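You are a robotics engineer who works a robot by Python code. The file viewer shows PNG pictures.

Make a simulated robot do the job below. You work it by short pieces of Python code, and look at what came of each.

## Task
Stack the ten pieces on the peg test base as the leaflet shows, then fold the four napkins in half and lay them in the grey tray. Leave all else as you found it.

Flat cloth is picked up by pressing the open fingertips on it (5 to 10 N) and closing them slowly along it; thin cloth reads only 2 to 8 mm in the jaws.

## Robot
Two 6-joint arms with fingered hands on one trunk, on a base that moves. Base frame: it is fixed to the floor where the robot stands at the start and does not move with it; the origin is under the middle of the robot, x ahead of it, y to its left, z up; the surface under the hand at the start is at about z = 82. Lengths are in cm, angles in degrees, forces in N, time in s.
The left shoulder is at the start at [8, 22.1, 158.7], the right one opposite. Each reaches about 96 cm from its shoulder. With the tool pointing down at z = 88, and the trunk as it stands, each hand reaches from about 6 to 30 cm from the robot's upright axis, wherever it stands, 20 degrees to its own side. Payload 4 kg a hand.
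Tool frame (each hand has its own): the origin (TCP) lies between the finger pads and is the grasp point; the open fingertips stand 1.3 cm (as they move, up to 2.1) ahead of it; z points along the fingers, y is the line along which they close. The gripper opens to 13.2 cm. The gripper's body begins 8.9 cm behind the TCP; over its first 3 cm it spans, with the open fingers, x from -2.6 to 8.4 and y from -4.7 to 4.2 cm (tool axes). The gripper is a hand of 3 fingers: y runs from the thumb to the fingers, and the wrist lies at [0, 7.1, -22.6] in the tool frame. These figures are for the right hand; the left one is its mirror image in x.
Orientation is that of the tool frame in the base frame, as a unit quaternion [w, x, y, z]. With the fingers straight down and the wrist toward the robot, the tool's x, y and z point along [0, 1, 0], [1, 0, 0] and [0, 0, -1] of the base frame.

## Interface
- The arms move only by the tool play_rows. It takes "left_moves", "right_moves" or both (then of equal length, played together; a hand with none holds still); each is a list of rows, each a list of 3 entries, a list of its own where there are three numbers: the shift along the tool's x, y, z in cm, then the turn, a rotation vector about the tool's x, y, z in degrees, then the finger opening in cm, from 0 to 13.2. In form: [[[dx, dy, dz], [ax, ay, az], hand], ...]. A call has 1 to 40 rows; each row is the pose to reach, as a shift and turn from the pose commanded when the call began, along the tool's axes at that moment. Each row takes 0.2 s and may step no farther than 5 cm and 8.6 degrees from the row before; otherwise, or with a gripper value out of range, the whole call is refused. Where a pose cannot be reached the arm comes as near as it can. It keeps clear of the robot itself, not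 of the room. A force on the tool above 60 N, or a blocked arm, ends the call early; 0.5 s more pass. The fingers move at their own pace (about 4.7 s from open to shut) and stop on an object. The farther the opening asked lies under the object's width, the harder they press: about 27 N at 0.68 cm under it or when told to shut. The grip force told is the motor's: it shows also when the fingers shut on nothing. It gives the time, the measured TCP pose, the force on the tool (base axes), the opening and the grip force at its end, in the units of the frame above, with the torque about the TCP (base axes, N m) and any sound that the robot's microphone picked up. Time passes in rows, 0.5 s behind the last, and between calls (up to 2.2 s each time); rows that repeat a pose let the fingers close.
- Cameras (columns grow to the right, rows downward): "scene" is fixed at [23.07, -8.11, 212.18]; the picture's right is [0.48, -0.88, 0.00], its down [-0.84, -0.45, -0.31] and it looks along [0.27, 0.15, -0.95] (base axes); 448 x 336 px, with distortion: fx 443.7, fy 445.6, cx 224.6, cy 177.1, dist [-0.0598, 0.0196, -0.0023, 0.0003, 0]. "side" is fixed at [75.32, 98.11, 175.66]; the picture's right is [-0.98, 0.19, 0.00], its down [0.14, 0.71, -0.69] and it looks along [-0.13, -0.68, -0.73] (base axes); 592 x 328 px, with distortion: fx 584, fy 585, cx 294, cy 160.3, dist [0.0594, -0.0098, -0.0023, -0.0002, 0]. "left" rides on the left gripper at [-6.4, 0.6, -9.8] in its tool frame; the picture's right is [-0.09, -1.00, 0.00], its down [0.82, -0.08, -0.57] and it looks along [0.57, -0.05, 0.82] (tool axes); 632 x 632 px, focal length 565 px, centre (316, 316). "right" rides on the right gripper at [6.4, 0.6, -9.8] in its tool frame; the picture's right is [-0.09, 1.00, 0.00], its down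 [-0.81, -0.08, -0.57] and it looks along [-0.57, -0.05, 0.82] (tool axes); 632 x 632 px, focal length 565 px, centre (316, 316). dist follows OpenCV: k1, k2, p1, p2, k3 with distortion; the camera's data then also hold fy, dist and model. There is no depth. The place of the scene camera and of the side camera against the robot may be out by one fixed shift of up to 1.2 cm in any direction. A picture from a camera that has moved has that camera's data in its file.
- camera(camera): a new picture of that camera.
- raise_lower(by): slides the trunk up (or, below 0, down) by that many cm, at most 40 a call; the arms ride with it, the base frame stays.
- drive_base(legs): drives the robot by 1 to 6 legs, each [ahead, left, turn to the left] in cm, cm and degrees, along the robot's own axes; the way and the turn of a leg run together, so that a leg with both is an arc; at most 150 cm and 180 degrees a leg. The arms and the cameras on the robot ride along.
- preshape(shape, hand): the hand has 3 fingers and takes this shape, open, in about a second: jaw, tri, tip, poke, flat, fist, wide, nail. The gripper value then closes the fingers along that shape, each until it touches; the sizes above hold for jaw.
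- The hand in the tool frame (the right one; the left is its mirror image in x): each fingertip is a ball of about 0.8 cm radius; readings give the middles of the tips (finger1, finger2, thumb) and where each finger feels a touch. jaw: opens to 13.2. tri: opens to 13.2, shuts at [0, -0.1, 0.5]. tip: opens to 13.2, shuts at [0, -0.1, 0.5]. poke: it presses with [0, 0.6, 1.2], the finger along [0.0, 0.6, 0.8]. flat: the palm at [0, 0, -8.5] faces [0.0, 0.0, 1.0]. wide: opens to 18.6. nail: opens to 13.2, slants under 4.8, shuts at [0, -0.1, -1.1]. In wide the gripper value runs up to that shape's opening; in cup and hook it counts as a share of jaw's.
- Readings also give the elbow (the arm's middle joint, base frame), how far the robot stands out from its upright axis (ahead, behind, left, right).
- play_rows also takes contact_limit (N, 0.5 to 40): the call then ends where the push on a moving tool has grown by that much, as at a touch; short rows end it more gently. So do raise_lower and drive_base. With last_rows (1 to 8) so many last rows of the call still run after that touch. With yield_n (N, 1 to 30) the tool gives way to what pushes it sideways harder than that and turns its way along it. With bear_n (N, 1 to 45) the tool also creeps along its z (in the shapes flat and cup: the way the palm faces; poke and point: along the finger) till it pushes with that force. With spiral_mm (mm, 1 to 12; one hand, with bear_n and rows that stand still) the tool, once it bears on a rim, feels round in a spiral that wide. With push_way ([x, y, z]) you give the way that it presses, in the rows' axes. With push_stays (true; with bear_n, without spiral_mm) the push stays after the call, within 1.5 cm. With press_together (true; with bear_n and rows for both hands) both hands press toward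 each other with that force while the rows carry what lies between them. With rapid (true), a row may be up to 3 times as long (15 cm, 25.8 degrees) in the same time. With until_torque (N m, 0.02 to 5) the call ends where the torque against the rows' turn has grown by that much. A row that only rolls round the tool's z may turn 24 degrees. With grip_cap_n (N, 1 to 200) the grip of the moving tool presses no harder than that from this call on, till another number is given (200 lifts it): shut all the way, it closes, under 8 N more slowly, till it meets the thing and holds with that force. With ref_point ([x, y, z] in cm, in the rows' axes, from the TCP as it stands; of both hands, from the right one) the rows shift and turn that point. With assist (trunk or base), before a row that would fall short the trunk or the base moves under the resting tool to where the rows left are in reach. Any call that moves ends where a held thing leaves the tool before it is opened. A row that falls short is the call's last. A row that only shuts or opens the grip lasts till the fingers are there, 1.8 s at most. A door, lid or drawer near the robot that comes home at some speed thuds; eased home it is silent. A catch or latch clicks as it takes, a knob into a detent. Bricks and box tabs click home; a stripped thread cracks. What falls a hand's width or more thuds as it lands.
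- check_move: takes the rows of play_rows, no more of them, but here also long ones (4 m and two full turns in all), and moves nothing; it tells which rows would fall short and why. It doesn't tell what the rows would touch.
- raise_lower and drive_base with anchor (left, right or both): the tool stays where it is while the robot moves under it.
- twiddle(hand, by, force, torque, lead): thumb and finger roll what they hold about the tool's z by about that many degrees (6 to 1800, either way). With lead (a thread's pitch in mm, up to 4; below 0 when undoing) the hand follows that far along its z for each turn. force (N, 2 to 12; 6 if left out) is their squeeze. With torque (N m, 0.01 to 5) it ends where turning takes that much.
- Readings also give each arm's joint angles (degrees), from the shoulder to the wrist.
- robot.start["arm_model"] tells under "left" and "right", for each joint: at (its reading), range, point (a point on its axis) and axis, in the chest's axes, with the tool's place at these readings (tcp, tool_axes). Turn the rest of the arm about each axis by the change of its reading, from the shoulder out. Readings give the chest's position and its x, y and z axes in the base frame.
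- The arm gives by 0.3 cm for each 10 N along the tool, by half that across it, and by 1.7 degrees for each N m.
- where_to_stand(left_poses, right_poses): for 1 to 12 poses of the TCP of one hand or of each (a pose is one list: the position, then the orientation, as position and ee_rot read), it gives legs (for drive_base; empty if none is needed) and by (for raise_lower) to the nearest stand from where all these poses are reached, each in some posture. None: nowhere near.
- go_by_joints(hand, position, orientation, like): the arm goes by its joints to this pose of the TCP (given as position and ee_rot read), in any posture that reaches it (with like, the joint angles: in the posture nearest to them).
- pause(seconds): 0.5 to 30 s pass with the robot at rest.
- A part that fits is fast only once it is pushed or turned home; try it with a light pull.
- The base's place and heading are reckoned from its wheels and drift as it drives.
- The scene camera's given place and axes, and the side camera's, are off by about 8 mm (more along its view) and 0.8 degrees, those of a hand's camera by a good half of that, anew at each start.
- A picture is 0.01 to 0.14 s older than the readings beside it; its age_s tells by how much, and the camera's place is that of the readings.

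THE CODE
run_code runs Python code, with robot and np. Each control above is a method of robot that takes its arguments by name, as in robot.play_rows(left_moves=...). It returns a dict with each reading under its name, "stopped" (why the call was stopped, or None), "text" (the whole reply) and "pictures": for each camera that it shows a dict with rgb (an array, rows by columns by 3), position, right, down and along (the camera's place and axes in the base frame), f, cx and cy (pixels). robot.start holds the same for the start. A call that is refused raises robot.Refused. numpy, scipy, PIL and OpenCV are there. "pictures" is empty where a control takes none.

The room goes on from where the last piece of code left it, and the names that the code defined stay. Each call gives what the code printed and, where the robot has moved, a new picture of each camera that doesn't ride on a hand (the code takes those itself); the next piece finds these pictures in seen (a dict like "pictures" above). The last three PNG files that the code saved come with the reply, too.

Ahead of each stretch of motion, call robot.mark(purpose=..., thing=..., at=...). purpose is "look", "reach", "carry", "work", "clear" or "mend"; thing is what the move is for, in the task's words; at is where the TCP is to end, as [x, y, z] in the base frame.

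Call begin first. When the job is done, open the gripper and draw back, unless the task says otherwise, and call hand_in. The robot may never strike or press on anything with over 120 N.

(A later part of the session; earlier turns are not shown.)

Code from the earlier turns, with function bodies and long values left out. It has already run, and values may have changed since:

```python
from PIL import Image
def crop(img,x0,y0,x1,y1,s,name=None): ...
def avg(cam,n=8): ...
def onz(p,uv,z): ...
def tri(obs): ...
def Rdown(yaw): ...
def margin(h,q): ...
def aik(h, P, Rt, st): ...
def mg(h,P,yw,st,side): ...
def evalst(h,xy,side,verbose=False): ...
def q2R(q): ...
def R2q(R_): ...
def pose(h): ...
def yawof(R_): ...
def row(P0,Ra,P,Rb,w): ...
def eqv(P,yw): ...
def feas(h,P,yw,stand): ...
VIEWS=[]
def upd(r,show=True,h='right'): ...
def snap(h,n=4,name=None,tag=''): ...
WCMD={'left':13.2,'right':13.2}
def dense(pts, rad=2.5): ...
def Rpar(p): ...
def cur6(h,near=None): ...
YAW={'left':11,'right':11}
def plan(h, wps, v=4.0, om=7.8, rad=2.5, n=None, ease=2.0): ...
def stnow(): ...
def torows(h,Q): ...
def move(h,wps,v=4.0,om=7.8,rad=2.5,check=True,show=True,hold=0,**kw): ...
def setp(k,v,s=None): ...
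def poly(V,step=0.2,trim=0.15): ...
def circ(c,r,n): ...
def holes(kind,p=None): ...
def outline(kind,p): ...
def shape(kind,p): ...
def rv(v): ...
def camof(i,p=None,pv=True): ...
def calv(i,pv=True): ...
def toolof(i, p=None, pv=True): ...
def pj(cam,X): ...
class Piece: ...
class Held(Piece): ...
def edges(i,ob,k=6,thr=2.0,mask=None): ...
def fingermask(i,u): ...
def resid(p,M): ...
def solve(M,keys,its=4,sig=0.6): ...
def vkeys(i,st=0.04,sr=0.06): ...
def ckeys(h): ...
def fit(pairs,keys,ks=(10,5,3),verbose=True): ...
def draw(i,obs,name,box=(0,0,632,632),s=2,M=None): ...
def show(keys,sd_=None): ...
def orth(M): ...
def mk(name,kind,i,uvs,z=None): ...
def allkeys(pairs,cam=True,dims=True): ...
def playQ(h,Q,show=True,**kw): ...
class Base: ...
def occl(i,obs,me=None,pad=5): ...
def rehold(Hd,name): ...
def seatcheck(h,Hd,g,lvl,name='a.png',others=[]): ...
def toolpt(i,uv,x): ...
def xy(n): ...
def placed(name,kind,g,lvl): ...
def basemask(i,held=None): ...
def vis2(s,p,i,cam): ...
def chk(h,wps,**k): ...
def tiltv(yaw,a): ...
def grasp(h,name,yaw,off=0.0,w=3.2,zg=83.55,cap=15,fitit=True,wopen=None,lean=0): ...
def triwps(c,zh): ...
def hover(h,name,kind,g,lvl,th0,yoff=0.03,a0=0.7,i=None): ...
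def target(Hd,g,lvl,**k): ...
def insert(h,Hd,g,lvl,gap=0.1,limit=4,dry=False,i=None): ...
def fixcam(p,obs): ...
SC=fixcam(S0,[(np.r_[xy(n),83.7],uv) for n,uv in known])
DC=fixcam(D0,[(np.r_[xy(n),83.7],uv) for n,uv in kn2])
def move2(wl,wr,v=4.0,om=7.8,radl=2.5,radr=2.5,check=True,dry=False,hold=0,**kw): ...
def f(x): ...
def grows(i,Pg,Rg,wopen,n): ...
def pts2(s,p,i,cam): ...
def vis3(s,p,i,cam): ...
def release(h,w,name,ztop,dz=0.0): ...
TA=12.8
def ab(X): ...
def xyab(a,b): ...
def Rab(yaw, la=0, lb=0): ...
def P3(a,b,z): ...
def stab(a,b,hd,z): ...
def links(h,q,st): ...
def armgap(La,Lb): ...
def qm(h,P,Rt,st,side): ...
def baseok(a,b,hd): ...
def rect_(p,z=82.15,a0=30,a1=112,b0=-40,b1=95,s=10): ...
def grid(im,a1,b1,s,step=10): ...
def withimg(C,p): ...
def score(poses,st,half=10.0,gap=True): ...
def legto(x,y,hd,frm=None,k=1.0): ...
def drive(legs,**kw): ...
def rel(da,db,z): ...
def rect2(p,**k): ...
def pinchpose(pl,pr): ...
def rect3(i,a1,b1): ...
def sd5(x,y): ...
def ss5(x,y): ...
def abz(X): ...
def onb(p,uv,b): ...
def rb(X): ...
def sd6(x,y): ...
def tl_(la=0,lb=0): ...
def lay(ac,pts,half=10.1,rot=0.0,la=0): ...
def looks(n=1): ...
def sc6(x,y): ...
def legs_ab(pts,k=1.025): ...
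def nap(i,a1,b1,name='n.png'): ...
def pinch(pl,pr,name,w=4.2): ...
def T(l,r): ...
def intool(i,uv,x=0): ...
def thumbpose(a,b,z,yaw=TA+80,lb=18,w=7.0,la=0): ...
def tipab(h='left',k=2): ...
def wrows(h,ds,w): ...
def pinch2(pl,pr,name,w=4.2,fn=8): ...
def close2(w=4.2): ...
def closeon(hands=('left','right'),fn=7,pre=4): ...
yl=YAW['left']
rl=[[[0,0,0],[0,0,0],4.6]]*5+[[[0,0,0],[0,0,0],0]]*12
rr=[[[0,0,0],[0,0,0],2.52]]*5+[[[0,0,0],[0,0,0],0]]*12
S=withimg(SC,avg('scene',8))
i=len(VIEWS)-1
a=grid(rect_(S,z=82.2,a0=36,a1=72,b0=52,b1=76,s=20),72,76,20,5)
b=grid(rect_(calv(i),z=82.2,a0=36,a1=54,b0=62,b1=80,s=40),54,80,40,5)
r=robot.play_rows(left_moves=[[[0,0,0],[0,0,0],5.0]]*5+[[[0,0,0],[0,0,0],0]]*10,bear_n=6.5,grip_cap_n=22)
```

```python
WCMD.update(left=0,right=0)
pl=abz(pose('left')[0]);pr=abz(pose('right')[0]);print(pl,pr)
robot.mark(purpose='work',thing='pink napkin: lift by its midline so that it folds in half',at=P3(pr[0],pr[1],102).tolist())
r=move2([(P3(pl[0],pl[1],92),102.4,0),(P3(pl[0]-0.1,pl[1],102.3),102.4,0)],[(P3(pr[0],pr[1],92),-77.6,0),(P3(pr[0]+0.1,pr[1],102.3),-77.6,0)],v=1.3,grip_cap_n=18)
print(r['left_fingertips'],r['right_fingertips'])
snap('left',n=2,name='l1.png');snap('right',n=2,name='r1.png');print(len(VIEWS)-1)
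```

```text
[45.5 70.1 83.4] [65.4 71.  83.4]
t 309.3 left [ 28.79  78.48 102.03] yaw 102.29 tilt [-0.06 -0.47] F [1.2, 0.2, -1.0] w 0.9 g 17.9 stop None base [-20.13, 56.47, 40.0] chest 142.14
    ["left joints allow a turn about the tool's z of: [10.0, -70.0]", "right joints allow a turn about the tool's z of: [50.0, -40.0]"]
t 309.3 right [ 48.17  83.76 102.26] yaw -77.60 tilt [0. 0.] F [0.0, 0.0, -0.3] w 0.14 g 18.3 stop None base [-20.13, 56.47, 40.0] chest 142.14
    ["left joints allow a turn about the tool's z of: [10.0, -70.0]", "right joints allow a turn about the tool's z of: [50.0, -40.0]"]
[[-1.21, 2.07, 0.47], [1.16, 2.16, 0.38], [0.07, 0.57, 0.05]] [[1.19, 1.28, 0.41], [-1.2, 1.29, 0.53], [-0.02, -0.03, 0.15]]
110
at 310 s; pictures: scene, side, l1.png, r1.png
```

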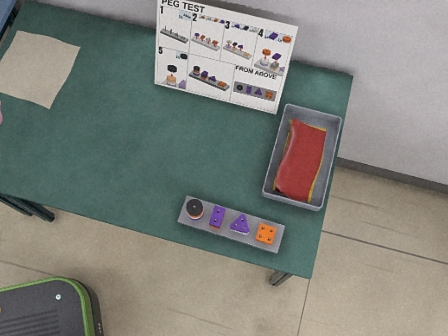

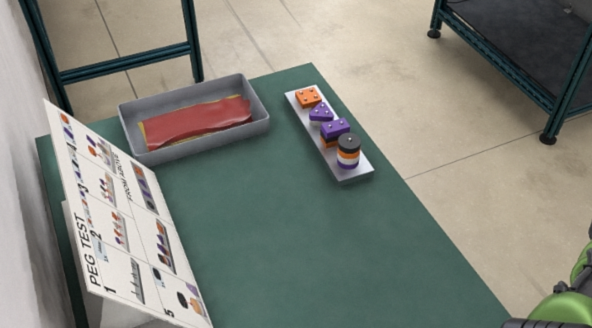

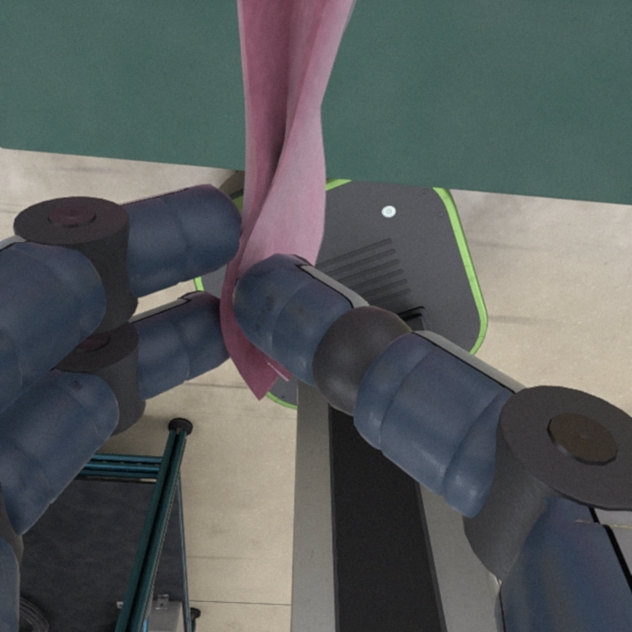

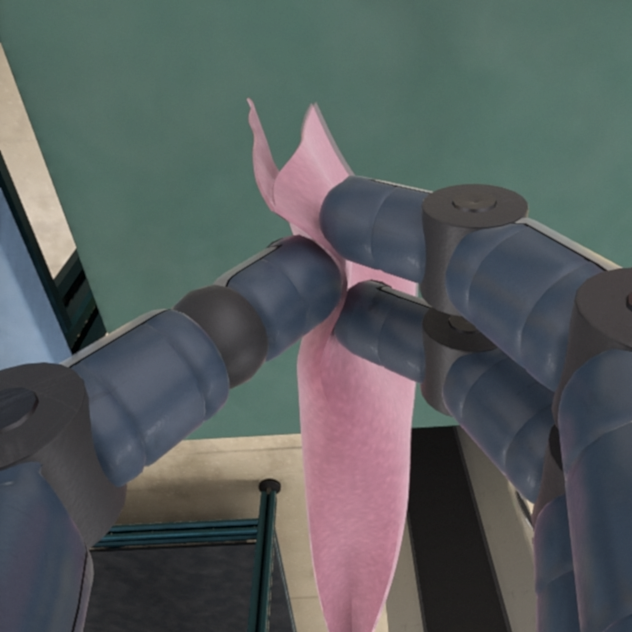

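```python
robot.mark(purpose='carry',thing='pink napkin to the grey tray',at=P3(84.3,-19,85.5).tolist())
legs=legs_ab([(7.8,5,28.2),(7.9,-24,28.7),(11.2,-35.5,29)]);print(legs)
r=drive(legs)
print(abz(pose('left')[0]),abz(pose('right')[0]))
looks(2);i=len(VIEWS)-1
ims=[grid(rect_(calv(j),z=87.05,a0=55,a1=95,b0=-37,b1=-9,s=16),95,-9,16,5) for j in (78,i-1,79,i)]
Image.fromarray(np.hstack(ims)).save('cmp.png')
```

```text
[[-12.44, -56.59, 1.0], [-14.07, -26.18, 0.5], [-2.73, -11.96, 0.3]]
t 317.1 left [ 67.59  -9.14 102.04] yaw 104.25 tilt [-0.06 -0.47] F [1.6, 0.2, -1.0] w 0.9 g 18.0 stop None base [19.01, -32.68, 42.3] chest 142.15
t 317.1 right [ 86.81  -3.18 102.24] yaw -75.64 tilt [ 0.01 -0.11] F [-0.1, -0.3, 0.4] w 0.14 g 17.9 stop None base [19.01, -32.68, 42.3] chest 142.15
stand ab [ 11.3  -36.08] 29.499999999999996
[ 63.9 -23.9 102. ] [ 83.9 -22.3 102.2]
112
at 318 s; pictures: scene, side, r1.png, d6.png, cmp.png
```

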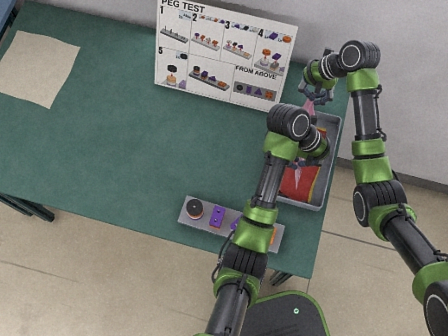

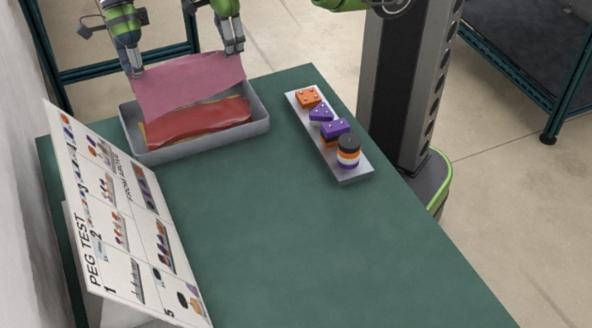

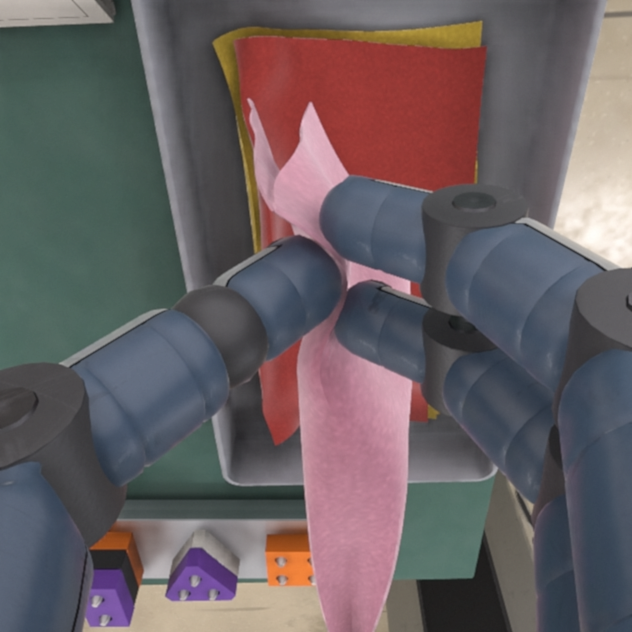

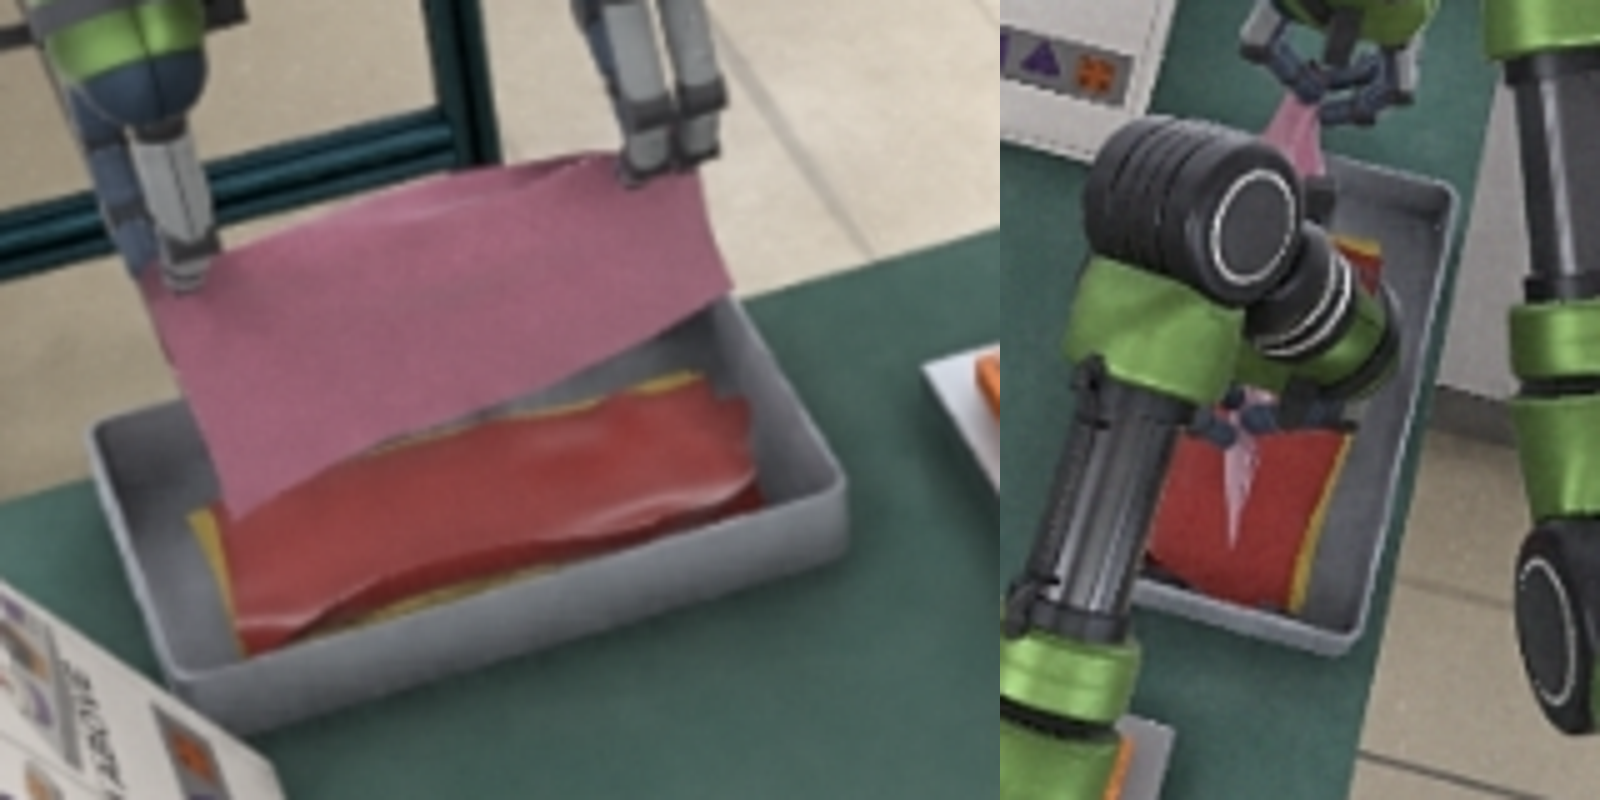

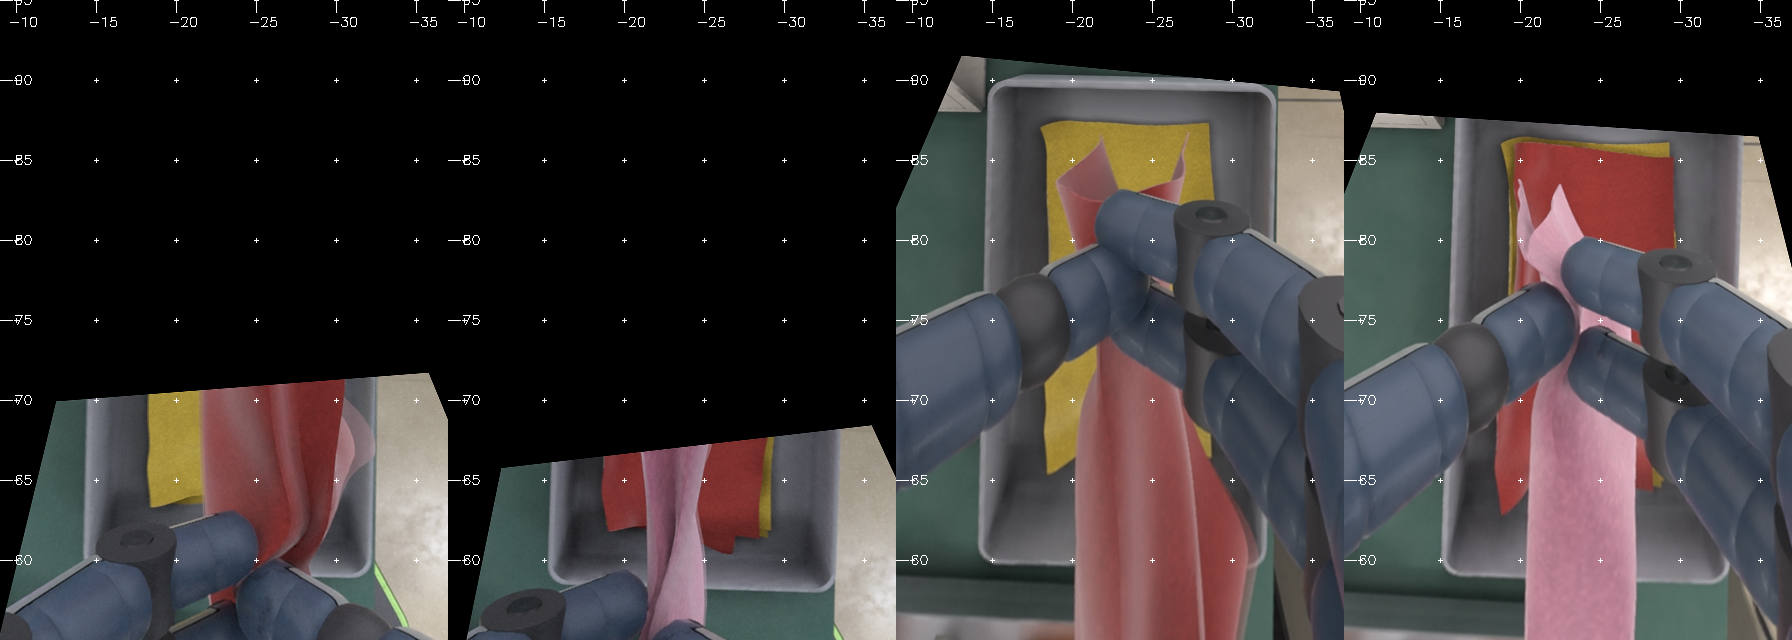

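```python
S=withimg(SC,avg('scene',4));D=withimg(DC,avg('side',4));R_=calv(112)
X,e=tri([(S,(250+230/5,80+550/5)),(D,(100+736/5,20+290/5))]);print('near corner true',abz(X),e)
print('far corner L odo',[abz(onz(R_,(250,100),z)) for z in (88.5,89.5,90.5)],'R',[abz(onz(R_,(311,102),z)) for z in (88.5,89.5,90.5)])
print('far corner side true',[abz(onb(D,(100+235/5,20+520/5),b)) for b in (-17.5,-18.5)])
print('hem mid',abz(onb(D,(100+500/5,20+402/5),-21)))
for ac,b,z,lb in [(74.4,-32,96.5,0),(74.4,-19.9,85.3,8)]: print(score([(ac,b,z,0,lb)],stnow()))
```

```text
near corner true [ 60.3 -23.   91.6] [np.float64(0.06659346631467979), np.float64(0.0665934663146812)]
far corner L odo [array([ 84.1, -20.2,  88.5]), array([ 84.4, -20.3,  89.5]), array([ 84.6, -20.4,  90.5])] R [array([ 83.9, -22.5,  88.5]), array([ 84.1, -22.6,  89.5]), array([ 84.4, -22.6,  90.5])]
far corner side true [array([ 79. , -35.9,  91.2]), array([ 78.7, -36.8,  90.3])]
hem mid [ 65.9 -36.5  90.6]
(np.float64(18.917461416272857), np.float64(3.6404283746984714))
(np.float64(17.74572940256037), np.float64(5.869643305786543))
at 318 s; pictures: none, as the robot has not moved
```

```python
def lay2(al,ar,pts,ol=0,orr=0,rot=0):
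    wl=[];wr=[]
    for bl,br,z,lb,*w in pts:
        w=w[0] if w else 0
        wl.append((P3(al,bl-ol,z),TA+90+rot,w,tl_(0,lb)));wr.append((P3(ar,br+orr,z),TA-90+rot,w,tl_(0,lb)))
    return wl,wr
AL,AR=64.65,84.6
wl,wr=lay2(AL,AR,[(-28.2,-29.3,99.4,0),(-30.1,-32.5,96.9,0),(-30.2,-31.6,95.3,0),(-26.3,-26.8,91.2,3)],ol=1.3,orr=0.6,rot=-1.3)
print(move2(wl,wr,v=1.2,radl=1,radr=1,dry=True))
r=move2(wl,wr,v=1.2,radl=1,radr=1)
looks(2)
```

```text
(18, 'every row is in reach\nleft fingertips at the last pose, as now bent (base frame): [[70.0, -10.3, 90.8], [67.6, -10.7, 90.9], [69.1, -12.1, 91.2]]\nright fingertips at the last pose, as now bent (base frame): [[89.8, -7.9, 90.7], [87.4, -8.4, 90.6], [88.3, -6.9, 91.0]]')
t 321.8 left [ 69.18 -12.68  91.14] yaw 101.59 tilt [-0.77  3.03] F [0.9, -0.2, -0.4] w 0.9 g 17.8 stop None base [19.01, -32.67, 42.3] chest 142.15
    ["left joints allow a turn about the tool's z of: [50.0, -70.0]", "right joints allow a turn about the tool's z of: [50.0, -80.0]"]
t 321.8 right [88.33 -6.9  91.21] yaw -78.52 tilt [-0.41  2.95] F [0.5, -0.3, 0.4] w 0.14 g 17.8 stop None base [19.01, -32.67, 42.3] chest 142.15
    ["left joints allow a turn about the tool's z of: [50.0, -70.0]", "right joints allow a turn about the tool's z of: [50.0, -80.0]"]
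114
at 322 s; pictures: scene, side, l1.png, r1.png, d6.png
```

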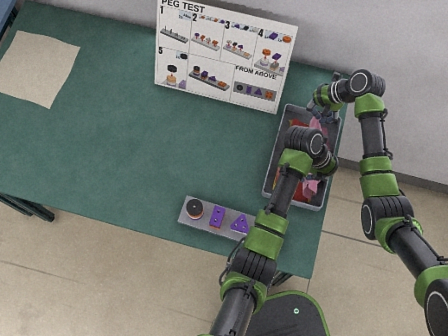

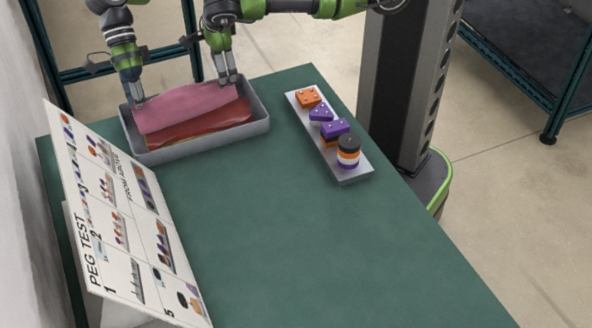

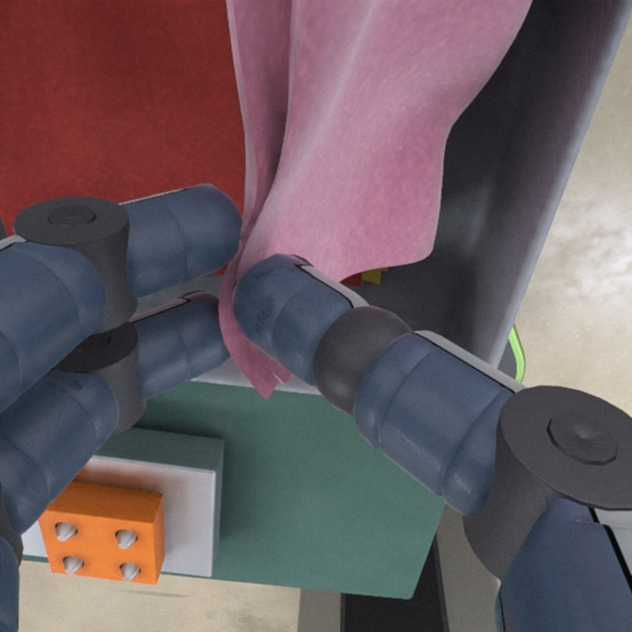

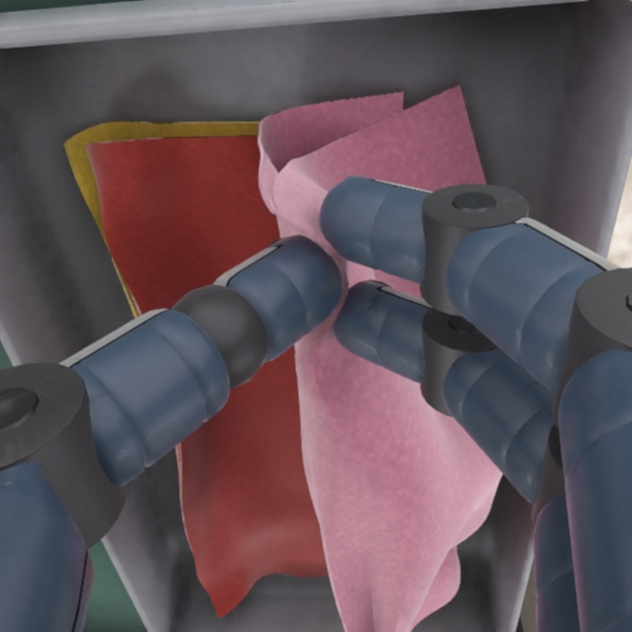

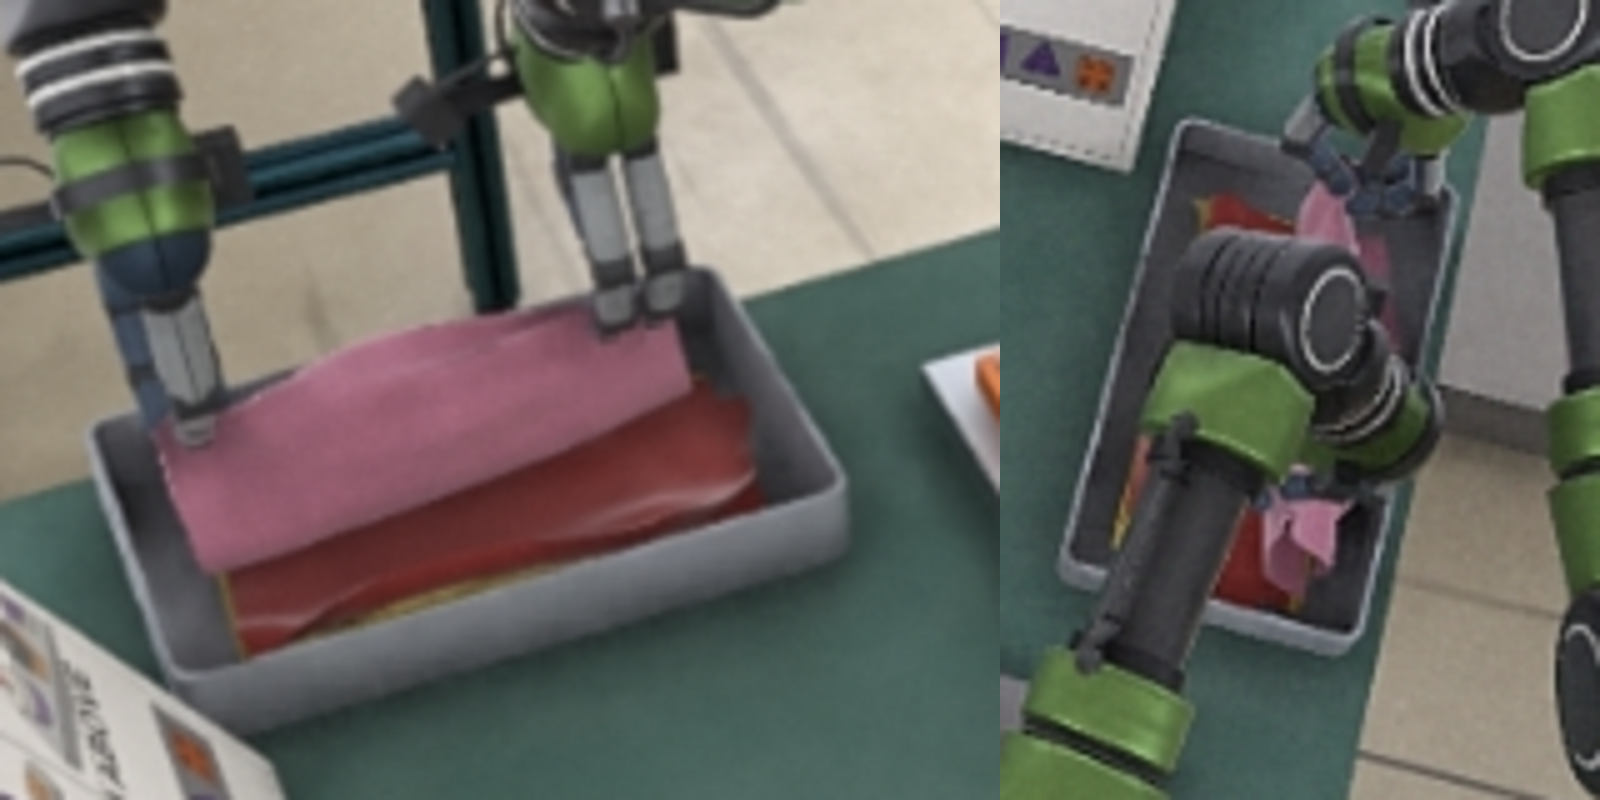

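```python
S=withimg(SC,avg('scene',16));crop(S['rgb'],290,165,335,210,18,'s.png')
L_=calv(113);R_=calv(114)
print('bulge',T((433,258),(458,585)),T((445,130),(458,550)))
for uv in [(1300,595),(1268,585),(1335,562),(1305,575),(1350,505)]:
    u=(250+(uv[0]-1000)/5,80+uv[1]/5);print(uv,[abz(onz(S,u,z)) for z in (83.3,85,87)])
print('far corners',abz(onz(R_,(403,92),83.4)),abz(onz(R_,(461,85),83.5)))
crop(VIEWS[113]['rgb'],250,100,550,400,3,'l1.png');crop(VIEWS[114]['rgb'],300,400,560,632,3.5,'r1.png')
```

```text
bulge (array([ 62.2, -31.1,  84.6]), array([0.12, 0.12])) (array([ 66.2, -30.7,  85.2]), array([0.04, 0.04]))
(1300, 595) [array([ 61.4, -28.5,  83.3]), array([ 60.9, -28.3,  85. ]), array([ 60.3, -28. ,  87. ])]
(1268, 585) [array([ 61.5, -26.5,  83.3]), array([ 61. , -26.3,  85. ]), array([ 60.3, -26.1,  87. ])]
(1335, 562) [array([ 64.1, -30.1,  83.3]), array([ 63.5, -29.9,  85. ]), array([ 62.8, -29.6,  87. ])]
(1305, 575) [array([ 62.8, -28.5,  83.3]), array([ 62.2, -28.3,  85. ]), array([ 61.5, -28.1,  87. ])]
(1350, 505) [array([ 67.9, -30.2,  83.3]), array([ 67.3, -30. ,  85. ]), array([ 66.5, -29.8,  87. ])]
far corners [ 86.1 -28.9  83.4] [ 86.1 -30.5  83.5]
Traceback (most recent call last):
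  File "code117", line 7, in <module>
    crop(VIEWS[113]['rgb'],250,100,550,400,3,'l1.png');crop(VIEWS[114]['rgb'],300,400,560,632,3.5,'r1.png')
                                                       ~~~~^^^^^^^^^^^^^^^^^^^^^^^^^^^^^^^^^^^^^^^^^^^^^^^^
  File "code2", line 4, in crop
    im=Image.fromarray(img[y0:y1,x0:x1]).resize(((x1-x0)*s,(y1-y0)*s),Image.BICUBIC)
TypeError: 'float' object cannot be interpreted as an integer
at 322 s; pictures: s.png, l1.png
```

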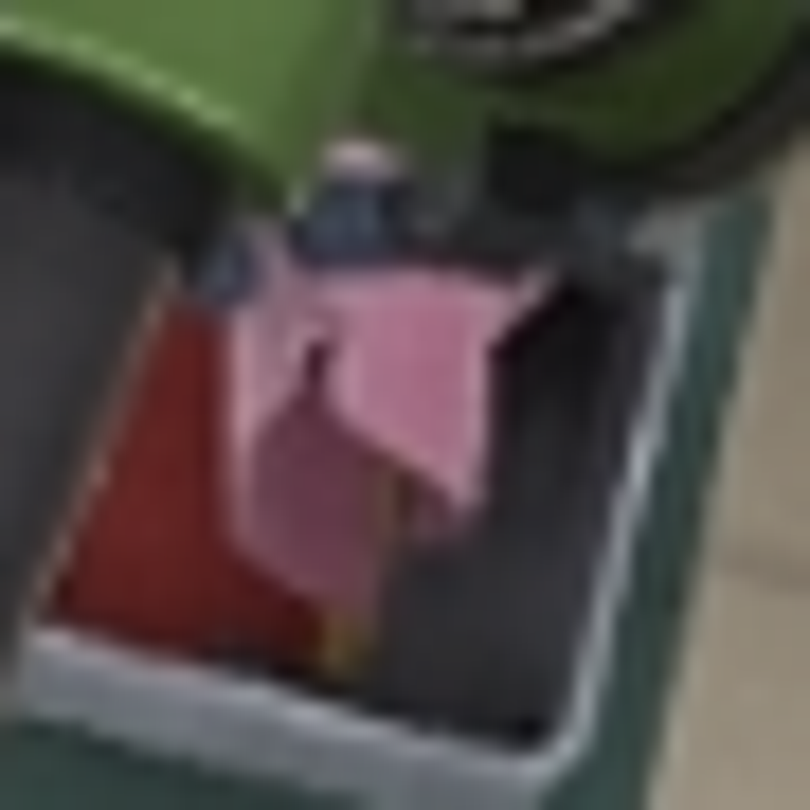

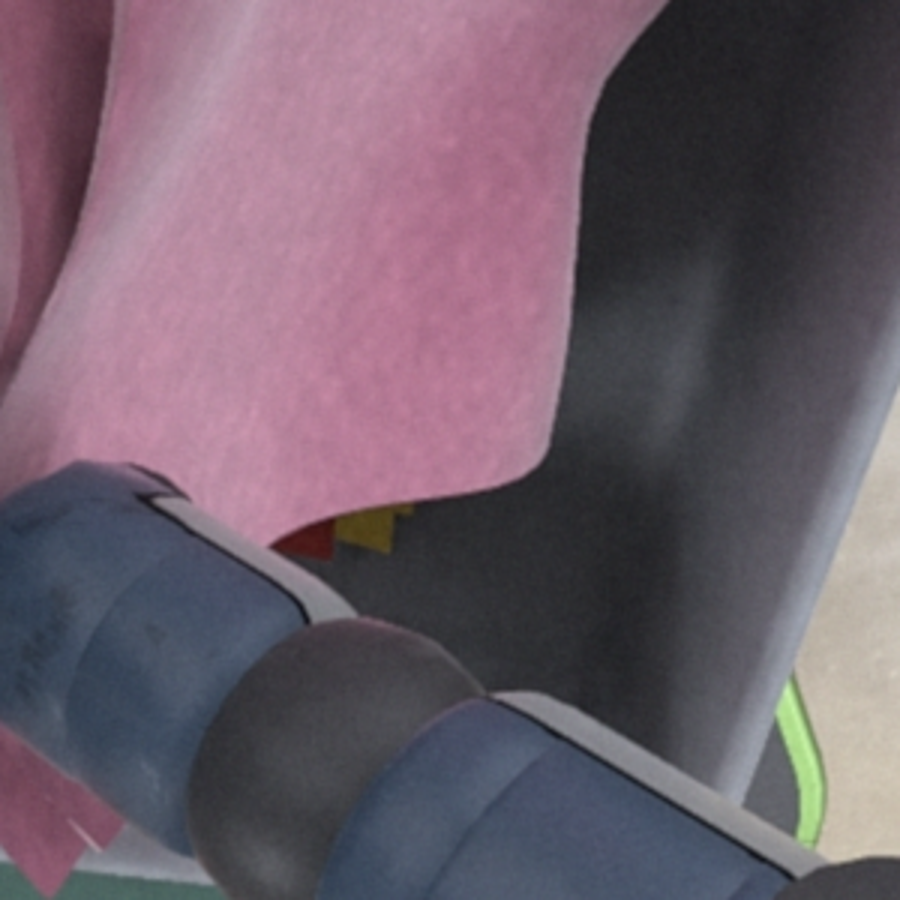

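```python
wl,wr=lay2(AL,AR,[(-23.4,-24,91.0,5),(-21.4,-22,90.1,7)],ol=1.3,orr=0.6,rot=-1.3)
r=move2(wl,wr,v=1.0,radl=1,radr=1)
looks(2)
```

```text
t 324.0 left [68.09 -7.82 90.17] yaw 101.59 tilt [-1.7  6.5] F [1.1, -0.9, -0.4] w 0.9 g 18.1 stop None base [19.01, -32.67, 42.3] chest 142.15
    ["left joints allow a turn about the tool's z of: [40.0, -70.0]", "right joints allow a turn about the tool's z of: [50.0, -60.0]"]
t 324.0 right [87.27 -2.14 90.08] yaw -78.53 tilt [-1.93  6.59] F [0.0, -0.1, 0.8] w 0.14 g 18.3 stop None base [19.01, -32.67, 42.3] chest 142.15
    ["left joints allow a turn about the tool's z of: [40.0, -70.0]", "right joints allow a turn about the tool's z of: [50.0, -60.0]"]
116
at 324 s; pictures: scene, side, l1.png, r1.png, d6.png
```

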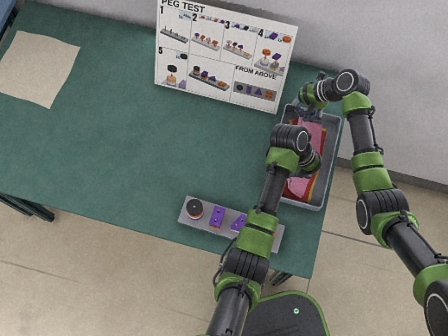

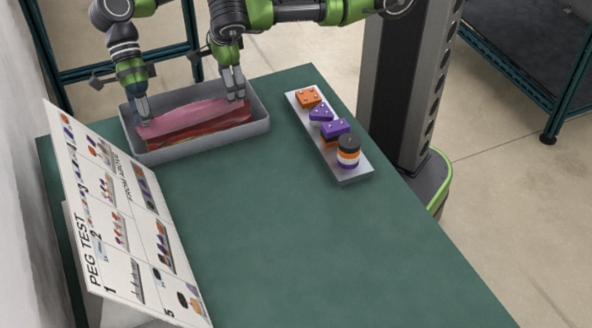

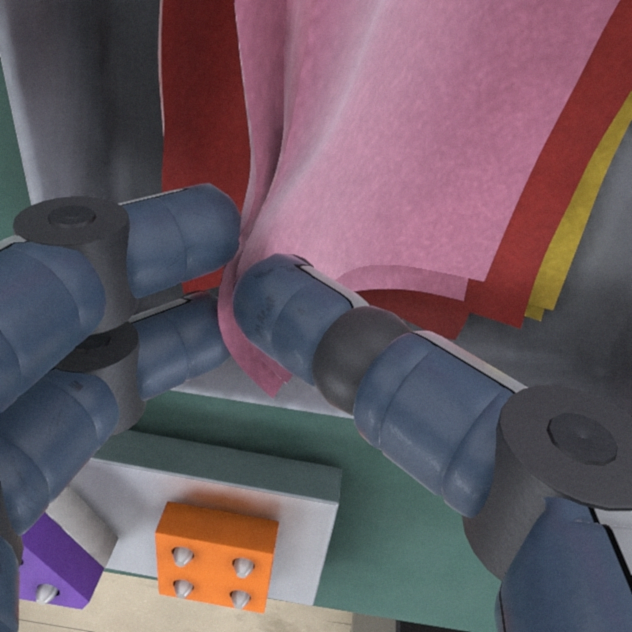

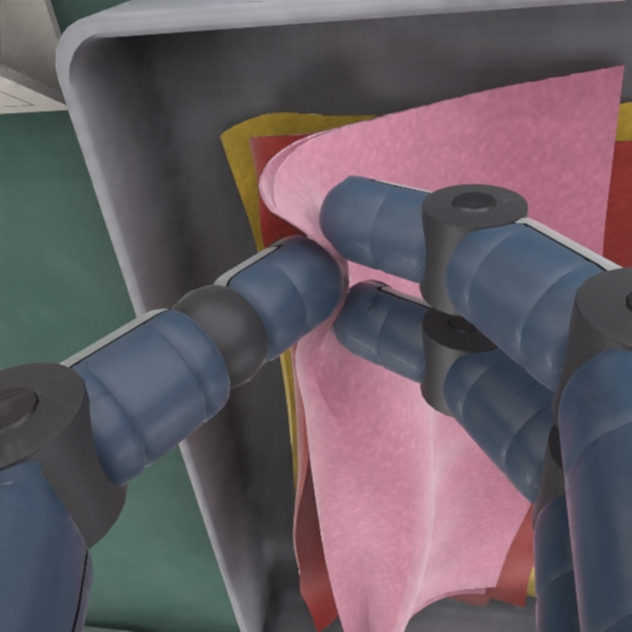

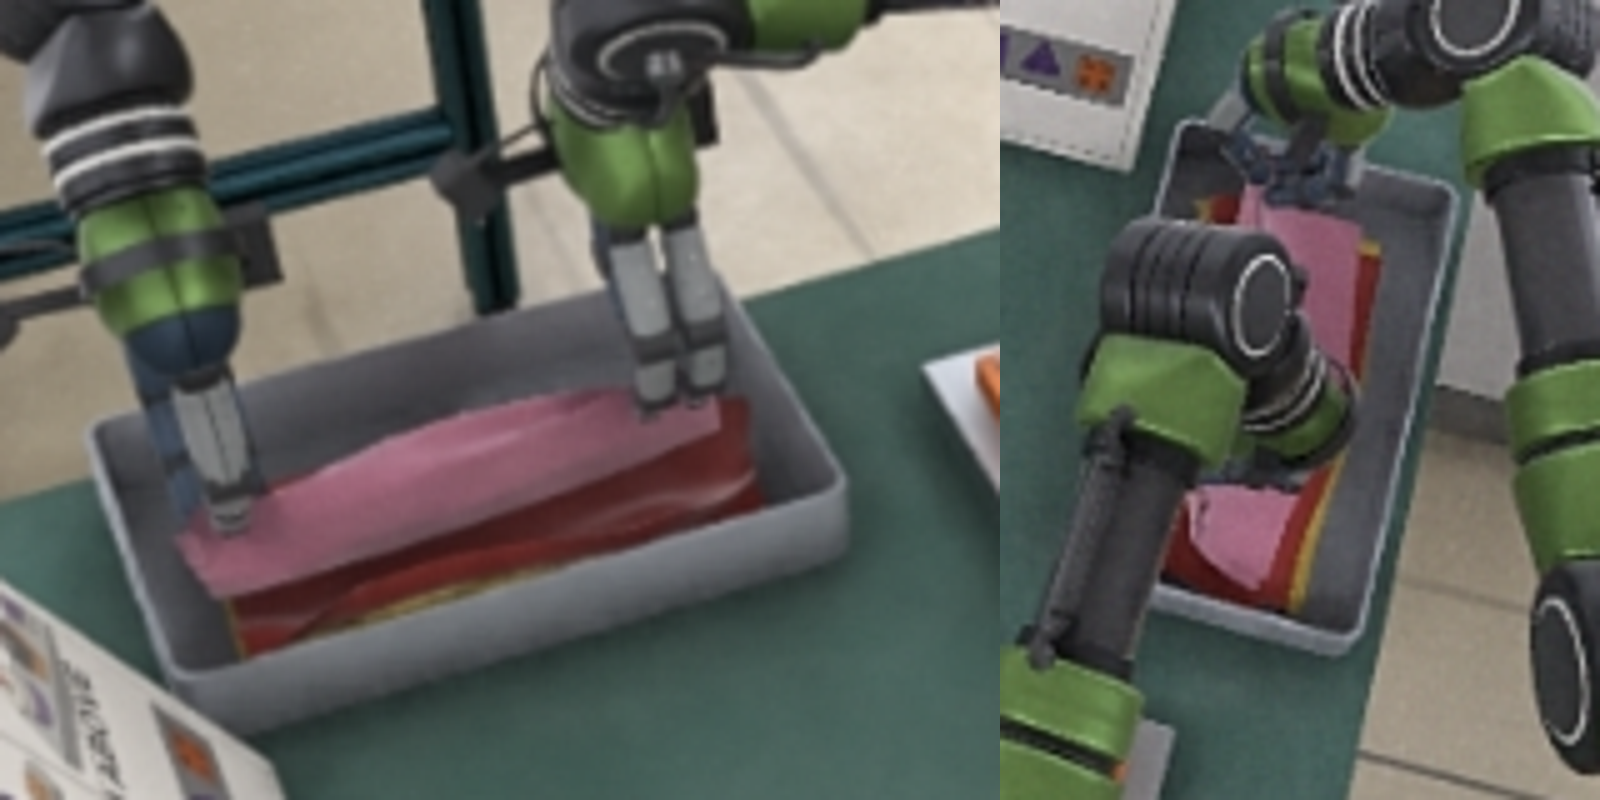

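```python
L_=calv(115);R_=calv(116)
print('near top',T((487,280),(497,588)),'near bottom',abz(onz(L_,(465,301),83.2)),'far top',abz(onz(R_,(623,67),83.3)))
print('inner rim',[abz(onz(R_,uv,87.05)) for uv in [(74,85),(100,175),(190,440),(243,600)]],'outer',[abz(onz(R_,uv,87.05)) for uv in [(57,85),(85,175),(180,440),(238,610)]])
print('rim L',[abz(onz(L_,uv,87.05)) for uv in [(0,55),(28,200),(8,55),(38,200)]])
```

```text
near top (array([ 61.4, -27.7,  83. ]), array([0.04, 0.04])) near bottom [ 60.6 -27.2  83.2] far top [ 86.5 -28.8  83.3]
inner rim [array([ 88. , -16.5,  87. ]), array([ 86. , -16.3,  87. ]), array([ 76.8, -16.2,  87. ]), array([ 66.6, -16.1,  87. ])] outer [array([ 88.1, -16.1,  87. ]), array([ 86., -16.,  87.]), array([ 76.8, -15.9,  87. ]), array([ 65.6, -15.7,  87. ])]
rim L [array([ 67.7, -15.7,  87. ]), array([ 64.4, -15.5,  87. ]), array([ 67.7, -15.8,  87. ]), array([ 64.4, -15.7,  87. ])]
at 324 s; pictures: none, as the robot has not moved
```

```python
wl,wr=lay2(AL,AR,[(-20.2,-21.0,87.8,11),(-18.5,-19.9,86.0,14)],ol=1.3,orr=0.6,rot=-1.3)
print(move2(wl,wr,v=0.9,radl=1,radr=1,dry=True))
r=move2(wl,wr,v=0.9,radl=1,radr=1,contact_limit=4)
looks(2)
```

```text
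(8, 'every row is in reach\nleft fingertips at the last pose, as now bent (base frame): [[68.2, -2.6, 86.0], [65.8, -3.0, 86.1], [67.4, -4.3, 86.1]]\nright fingertips at the last pose, as now bent (base frame): [[88.2, -0.9, 85.3], [85.8, -1.4, 85.2], [86.8, 0.0, 85.8]]')
t 326.8 left [67.44 -4.94 85.96] yaw 101.43 tilt [-2.98 13.76] F [0.5, -0.4, 0.3] w 0.9 g 17.9 stop None base [19.01, -32.67, 42.3] chest 142.15
    ["left joints allow a turn about the tool's z of: [60.0, -70.0]", "right joints allow a turn about the tool's z of: [50.0, -30.0]"]
t 326.8 right [86.79 -0.02 85.97] yaw -78.35 tilt [-3.11 13.63] F [0.2, -0.3, 1.5] w 0.14 g 17.8 stop None base [19.01, -32.67, 42.3] chest 142.15
    ["left joints allow a turn about the tool's z of: [60.0, -70.0]", "right joints allow a turn about the tool's z of: [50.0, -30.0]"]
118
at 327 s; pictures: scene, side, l1.png, r1.png, d6.png
```

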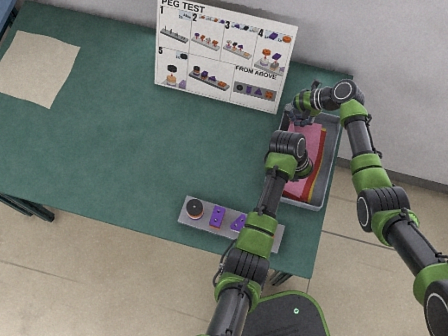

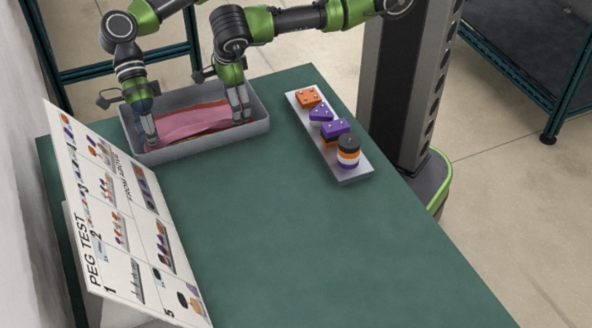

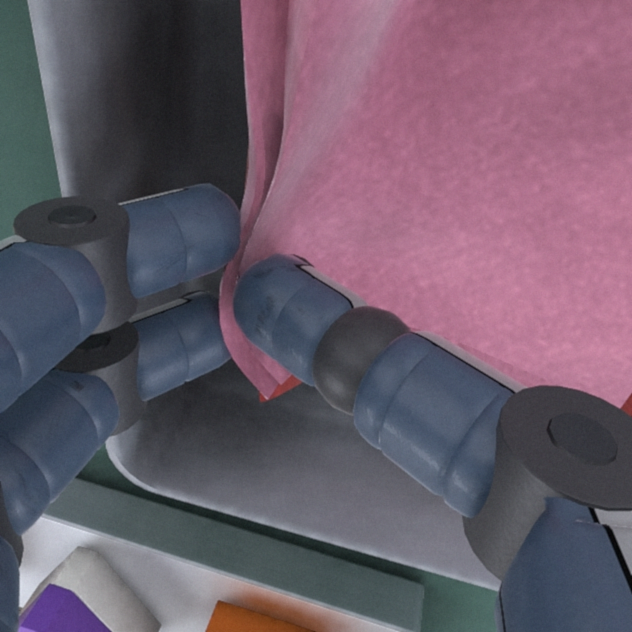

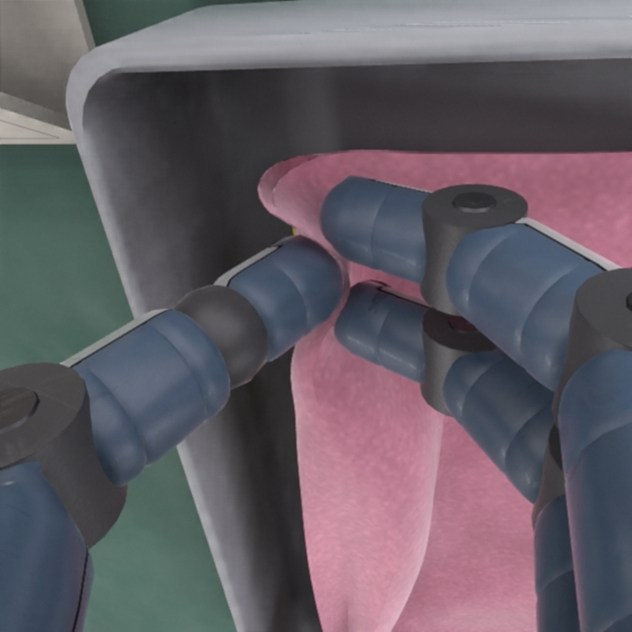

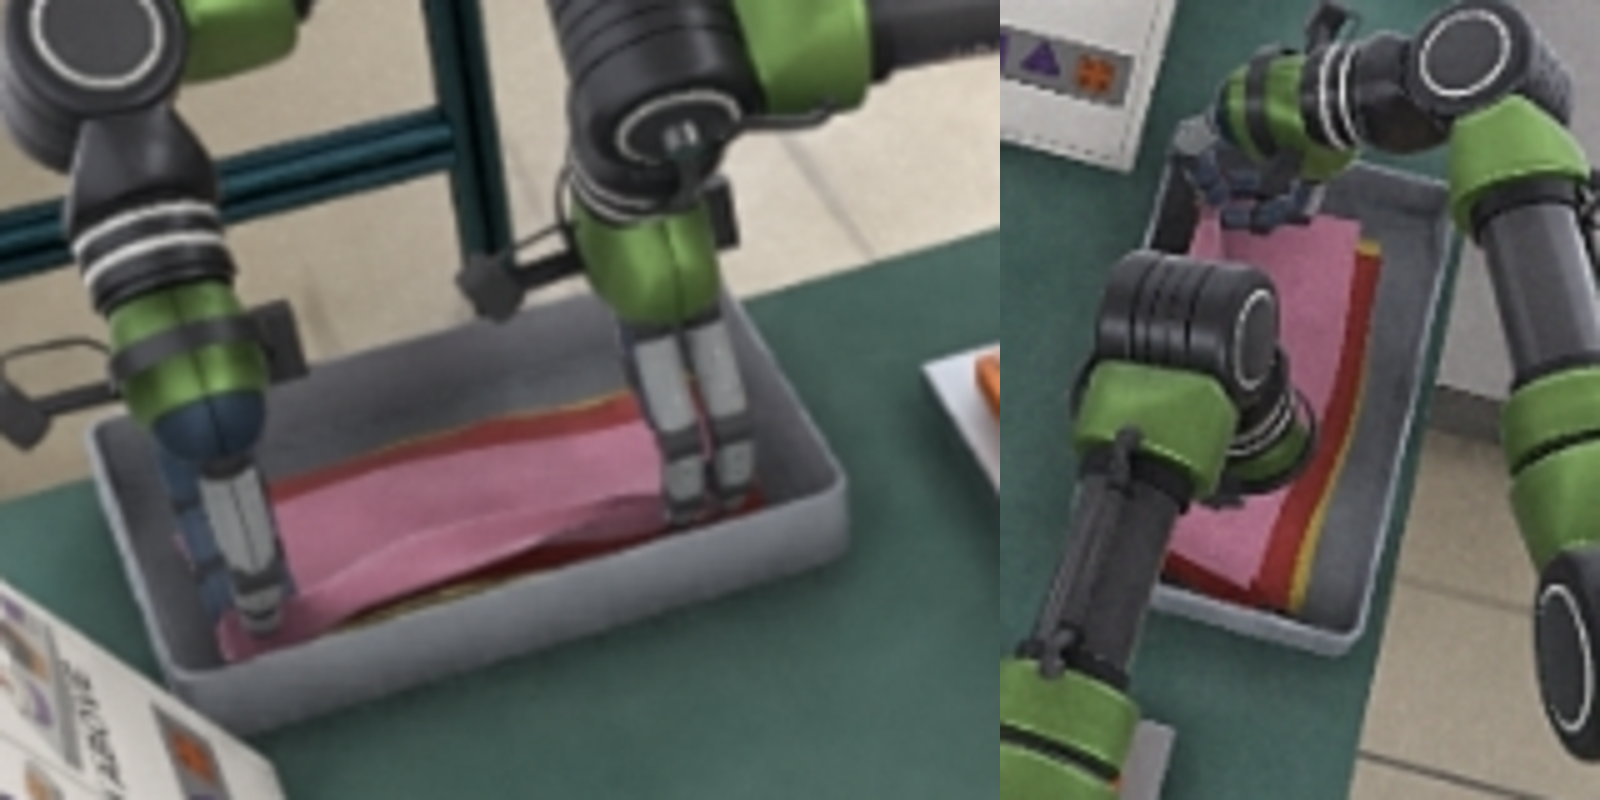

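```python
robot.mark(purpose='clear',thing='pink napkin in the grey tray',at=P3(84.6,-22.5,96).tolist())
r=robot.play_rows(left_moves=[[[0,0,0],[0,0,0],2.6]]*2,right_moves=[[[0,0,0],[0,0,0],1.7]]*2);upd(r,True,'left');upd(r,True,'right');WCMD.update(left=2.6,right=1.7)
print(r['left_fingertips'],r['right_fingertips'])
wl=[(P3(AL,-19.9,89.3),TA+88.7,2.8,tl_(0,13)),(P3(AL,-22.5,96),TA+90,4.4)]
wr=[(P3(AR,-19.5,89.3),TA-91.3,2.2,tl_(0,13)),(P3(AR,-22.5,96),TA-90,4.4)]
r=move2(wl,wr,v=1.8,radl=1.5,radr=1.5)
looks(2)
```

```text
t 327.9 left [67.47 -4.95 85.96] yaw 101.43 tilt [-2.98 13.76] F [-0.1, -0.4, 0.5] w 2.56 g 0.0 stop None base [19.01, -32.67, 42.3] chest 142.15
    ['left_mean force: [0.09, -0.43, 0.53]', 'right_mean force: [0.54, -0.09, 1.45]', "left joints allow a turn about the tool's z of: [60.0, -70.0]", "right joints allow a turn about the tool's z of: [50.0, -30.0]"]
t 327.9 right [86.81 -0.02 85.97] yaw -78.35 tilt [-3.11 13.63] F [0.8, 0.1, 1.7] w 1.76 g 0.0 stop None base [19.01, -32.67, 42.3] chest 142.15
    ['left_mean force: [0.09, -0.43, 0.53]', 'right_mean force: [0.54, -0.09, 1.45]', "left joints allow a turn about the tool's z of: [60.0, -70.0]", "right joints allow a turn about the tool's z of: [50.0, -30.0]"]
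[[-1.14, 2.12, 0.65], [1.14, 2.12, 0.52], [0.0, -2.33, 0.42]] [[1.15, 1.65, 0.51], [-1.14, 1.67, 0.49], [-0.05, -1.79, 0.4]]
t 329.9 left [67.98 -7.57 95.99] yaw 102.52 tilt [-0.01  0.11] F [1.1, -0.2, -0.2] w 4.14 g 0.0 stop None base [19.01, -32.67, 42.3] chest 142.14
    ["left joints allow a turn about the tool's z of: [20.0, -70.0]", "right joints allow a turn about the tool's z of: [50.0, -80.0]"]
t 329.9 right [87.4  -3.21 96.02] yaw -77.37 tilt [0.08 0.35] F [0.6, 0.7, 0.1] w 4.32 g 0.0 stop None base [19.01, -32.67, 42.3] chest 142.14
    ["left joints allow a turn about the tool's z of: [20.0, -70.0]", "right joints allow a turn about the tool's z of: [50.0, -80.0]"]
120
at 330 s; pictures: scene, side, l1.png, r1.png, d6.png
```

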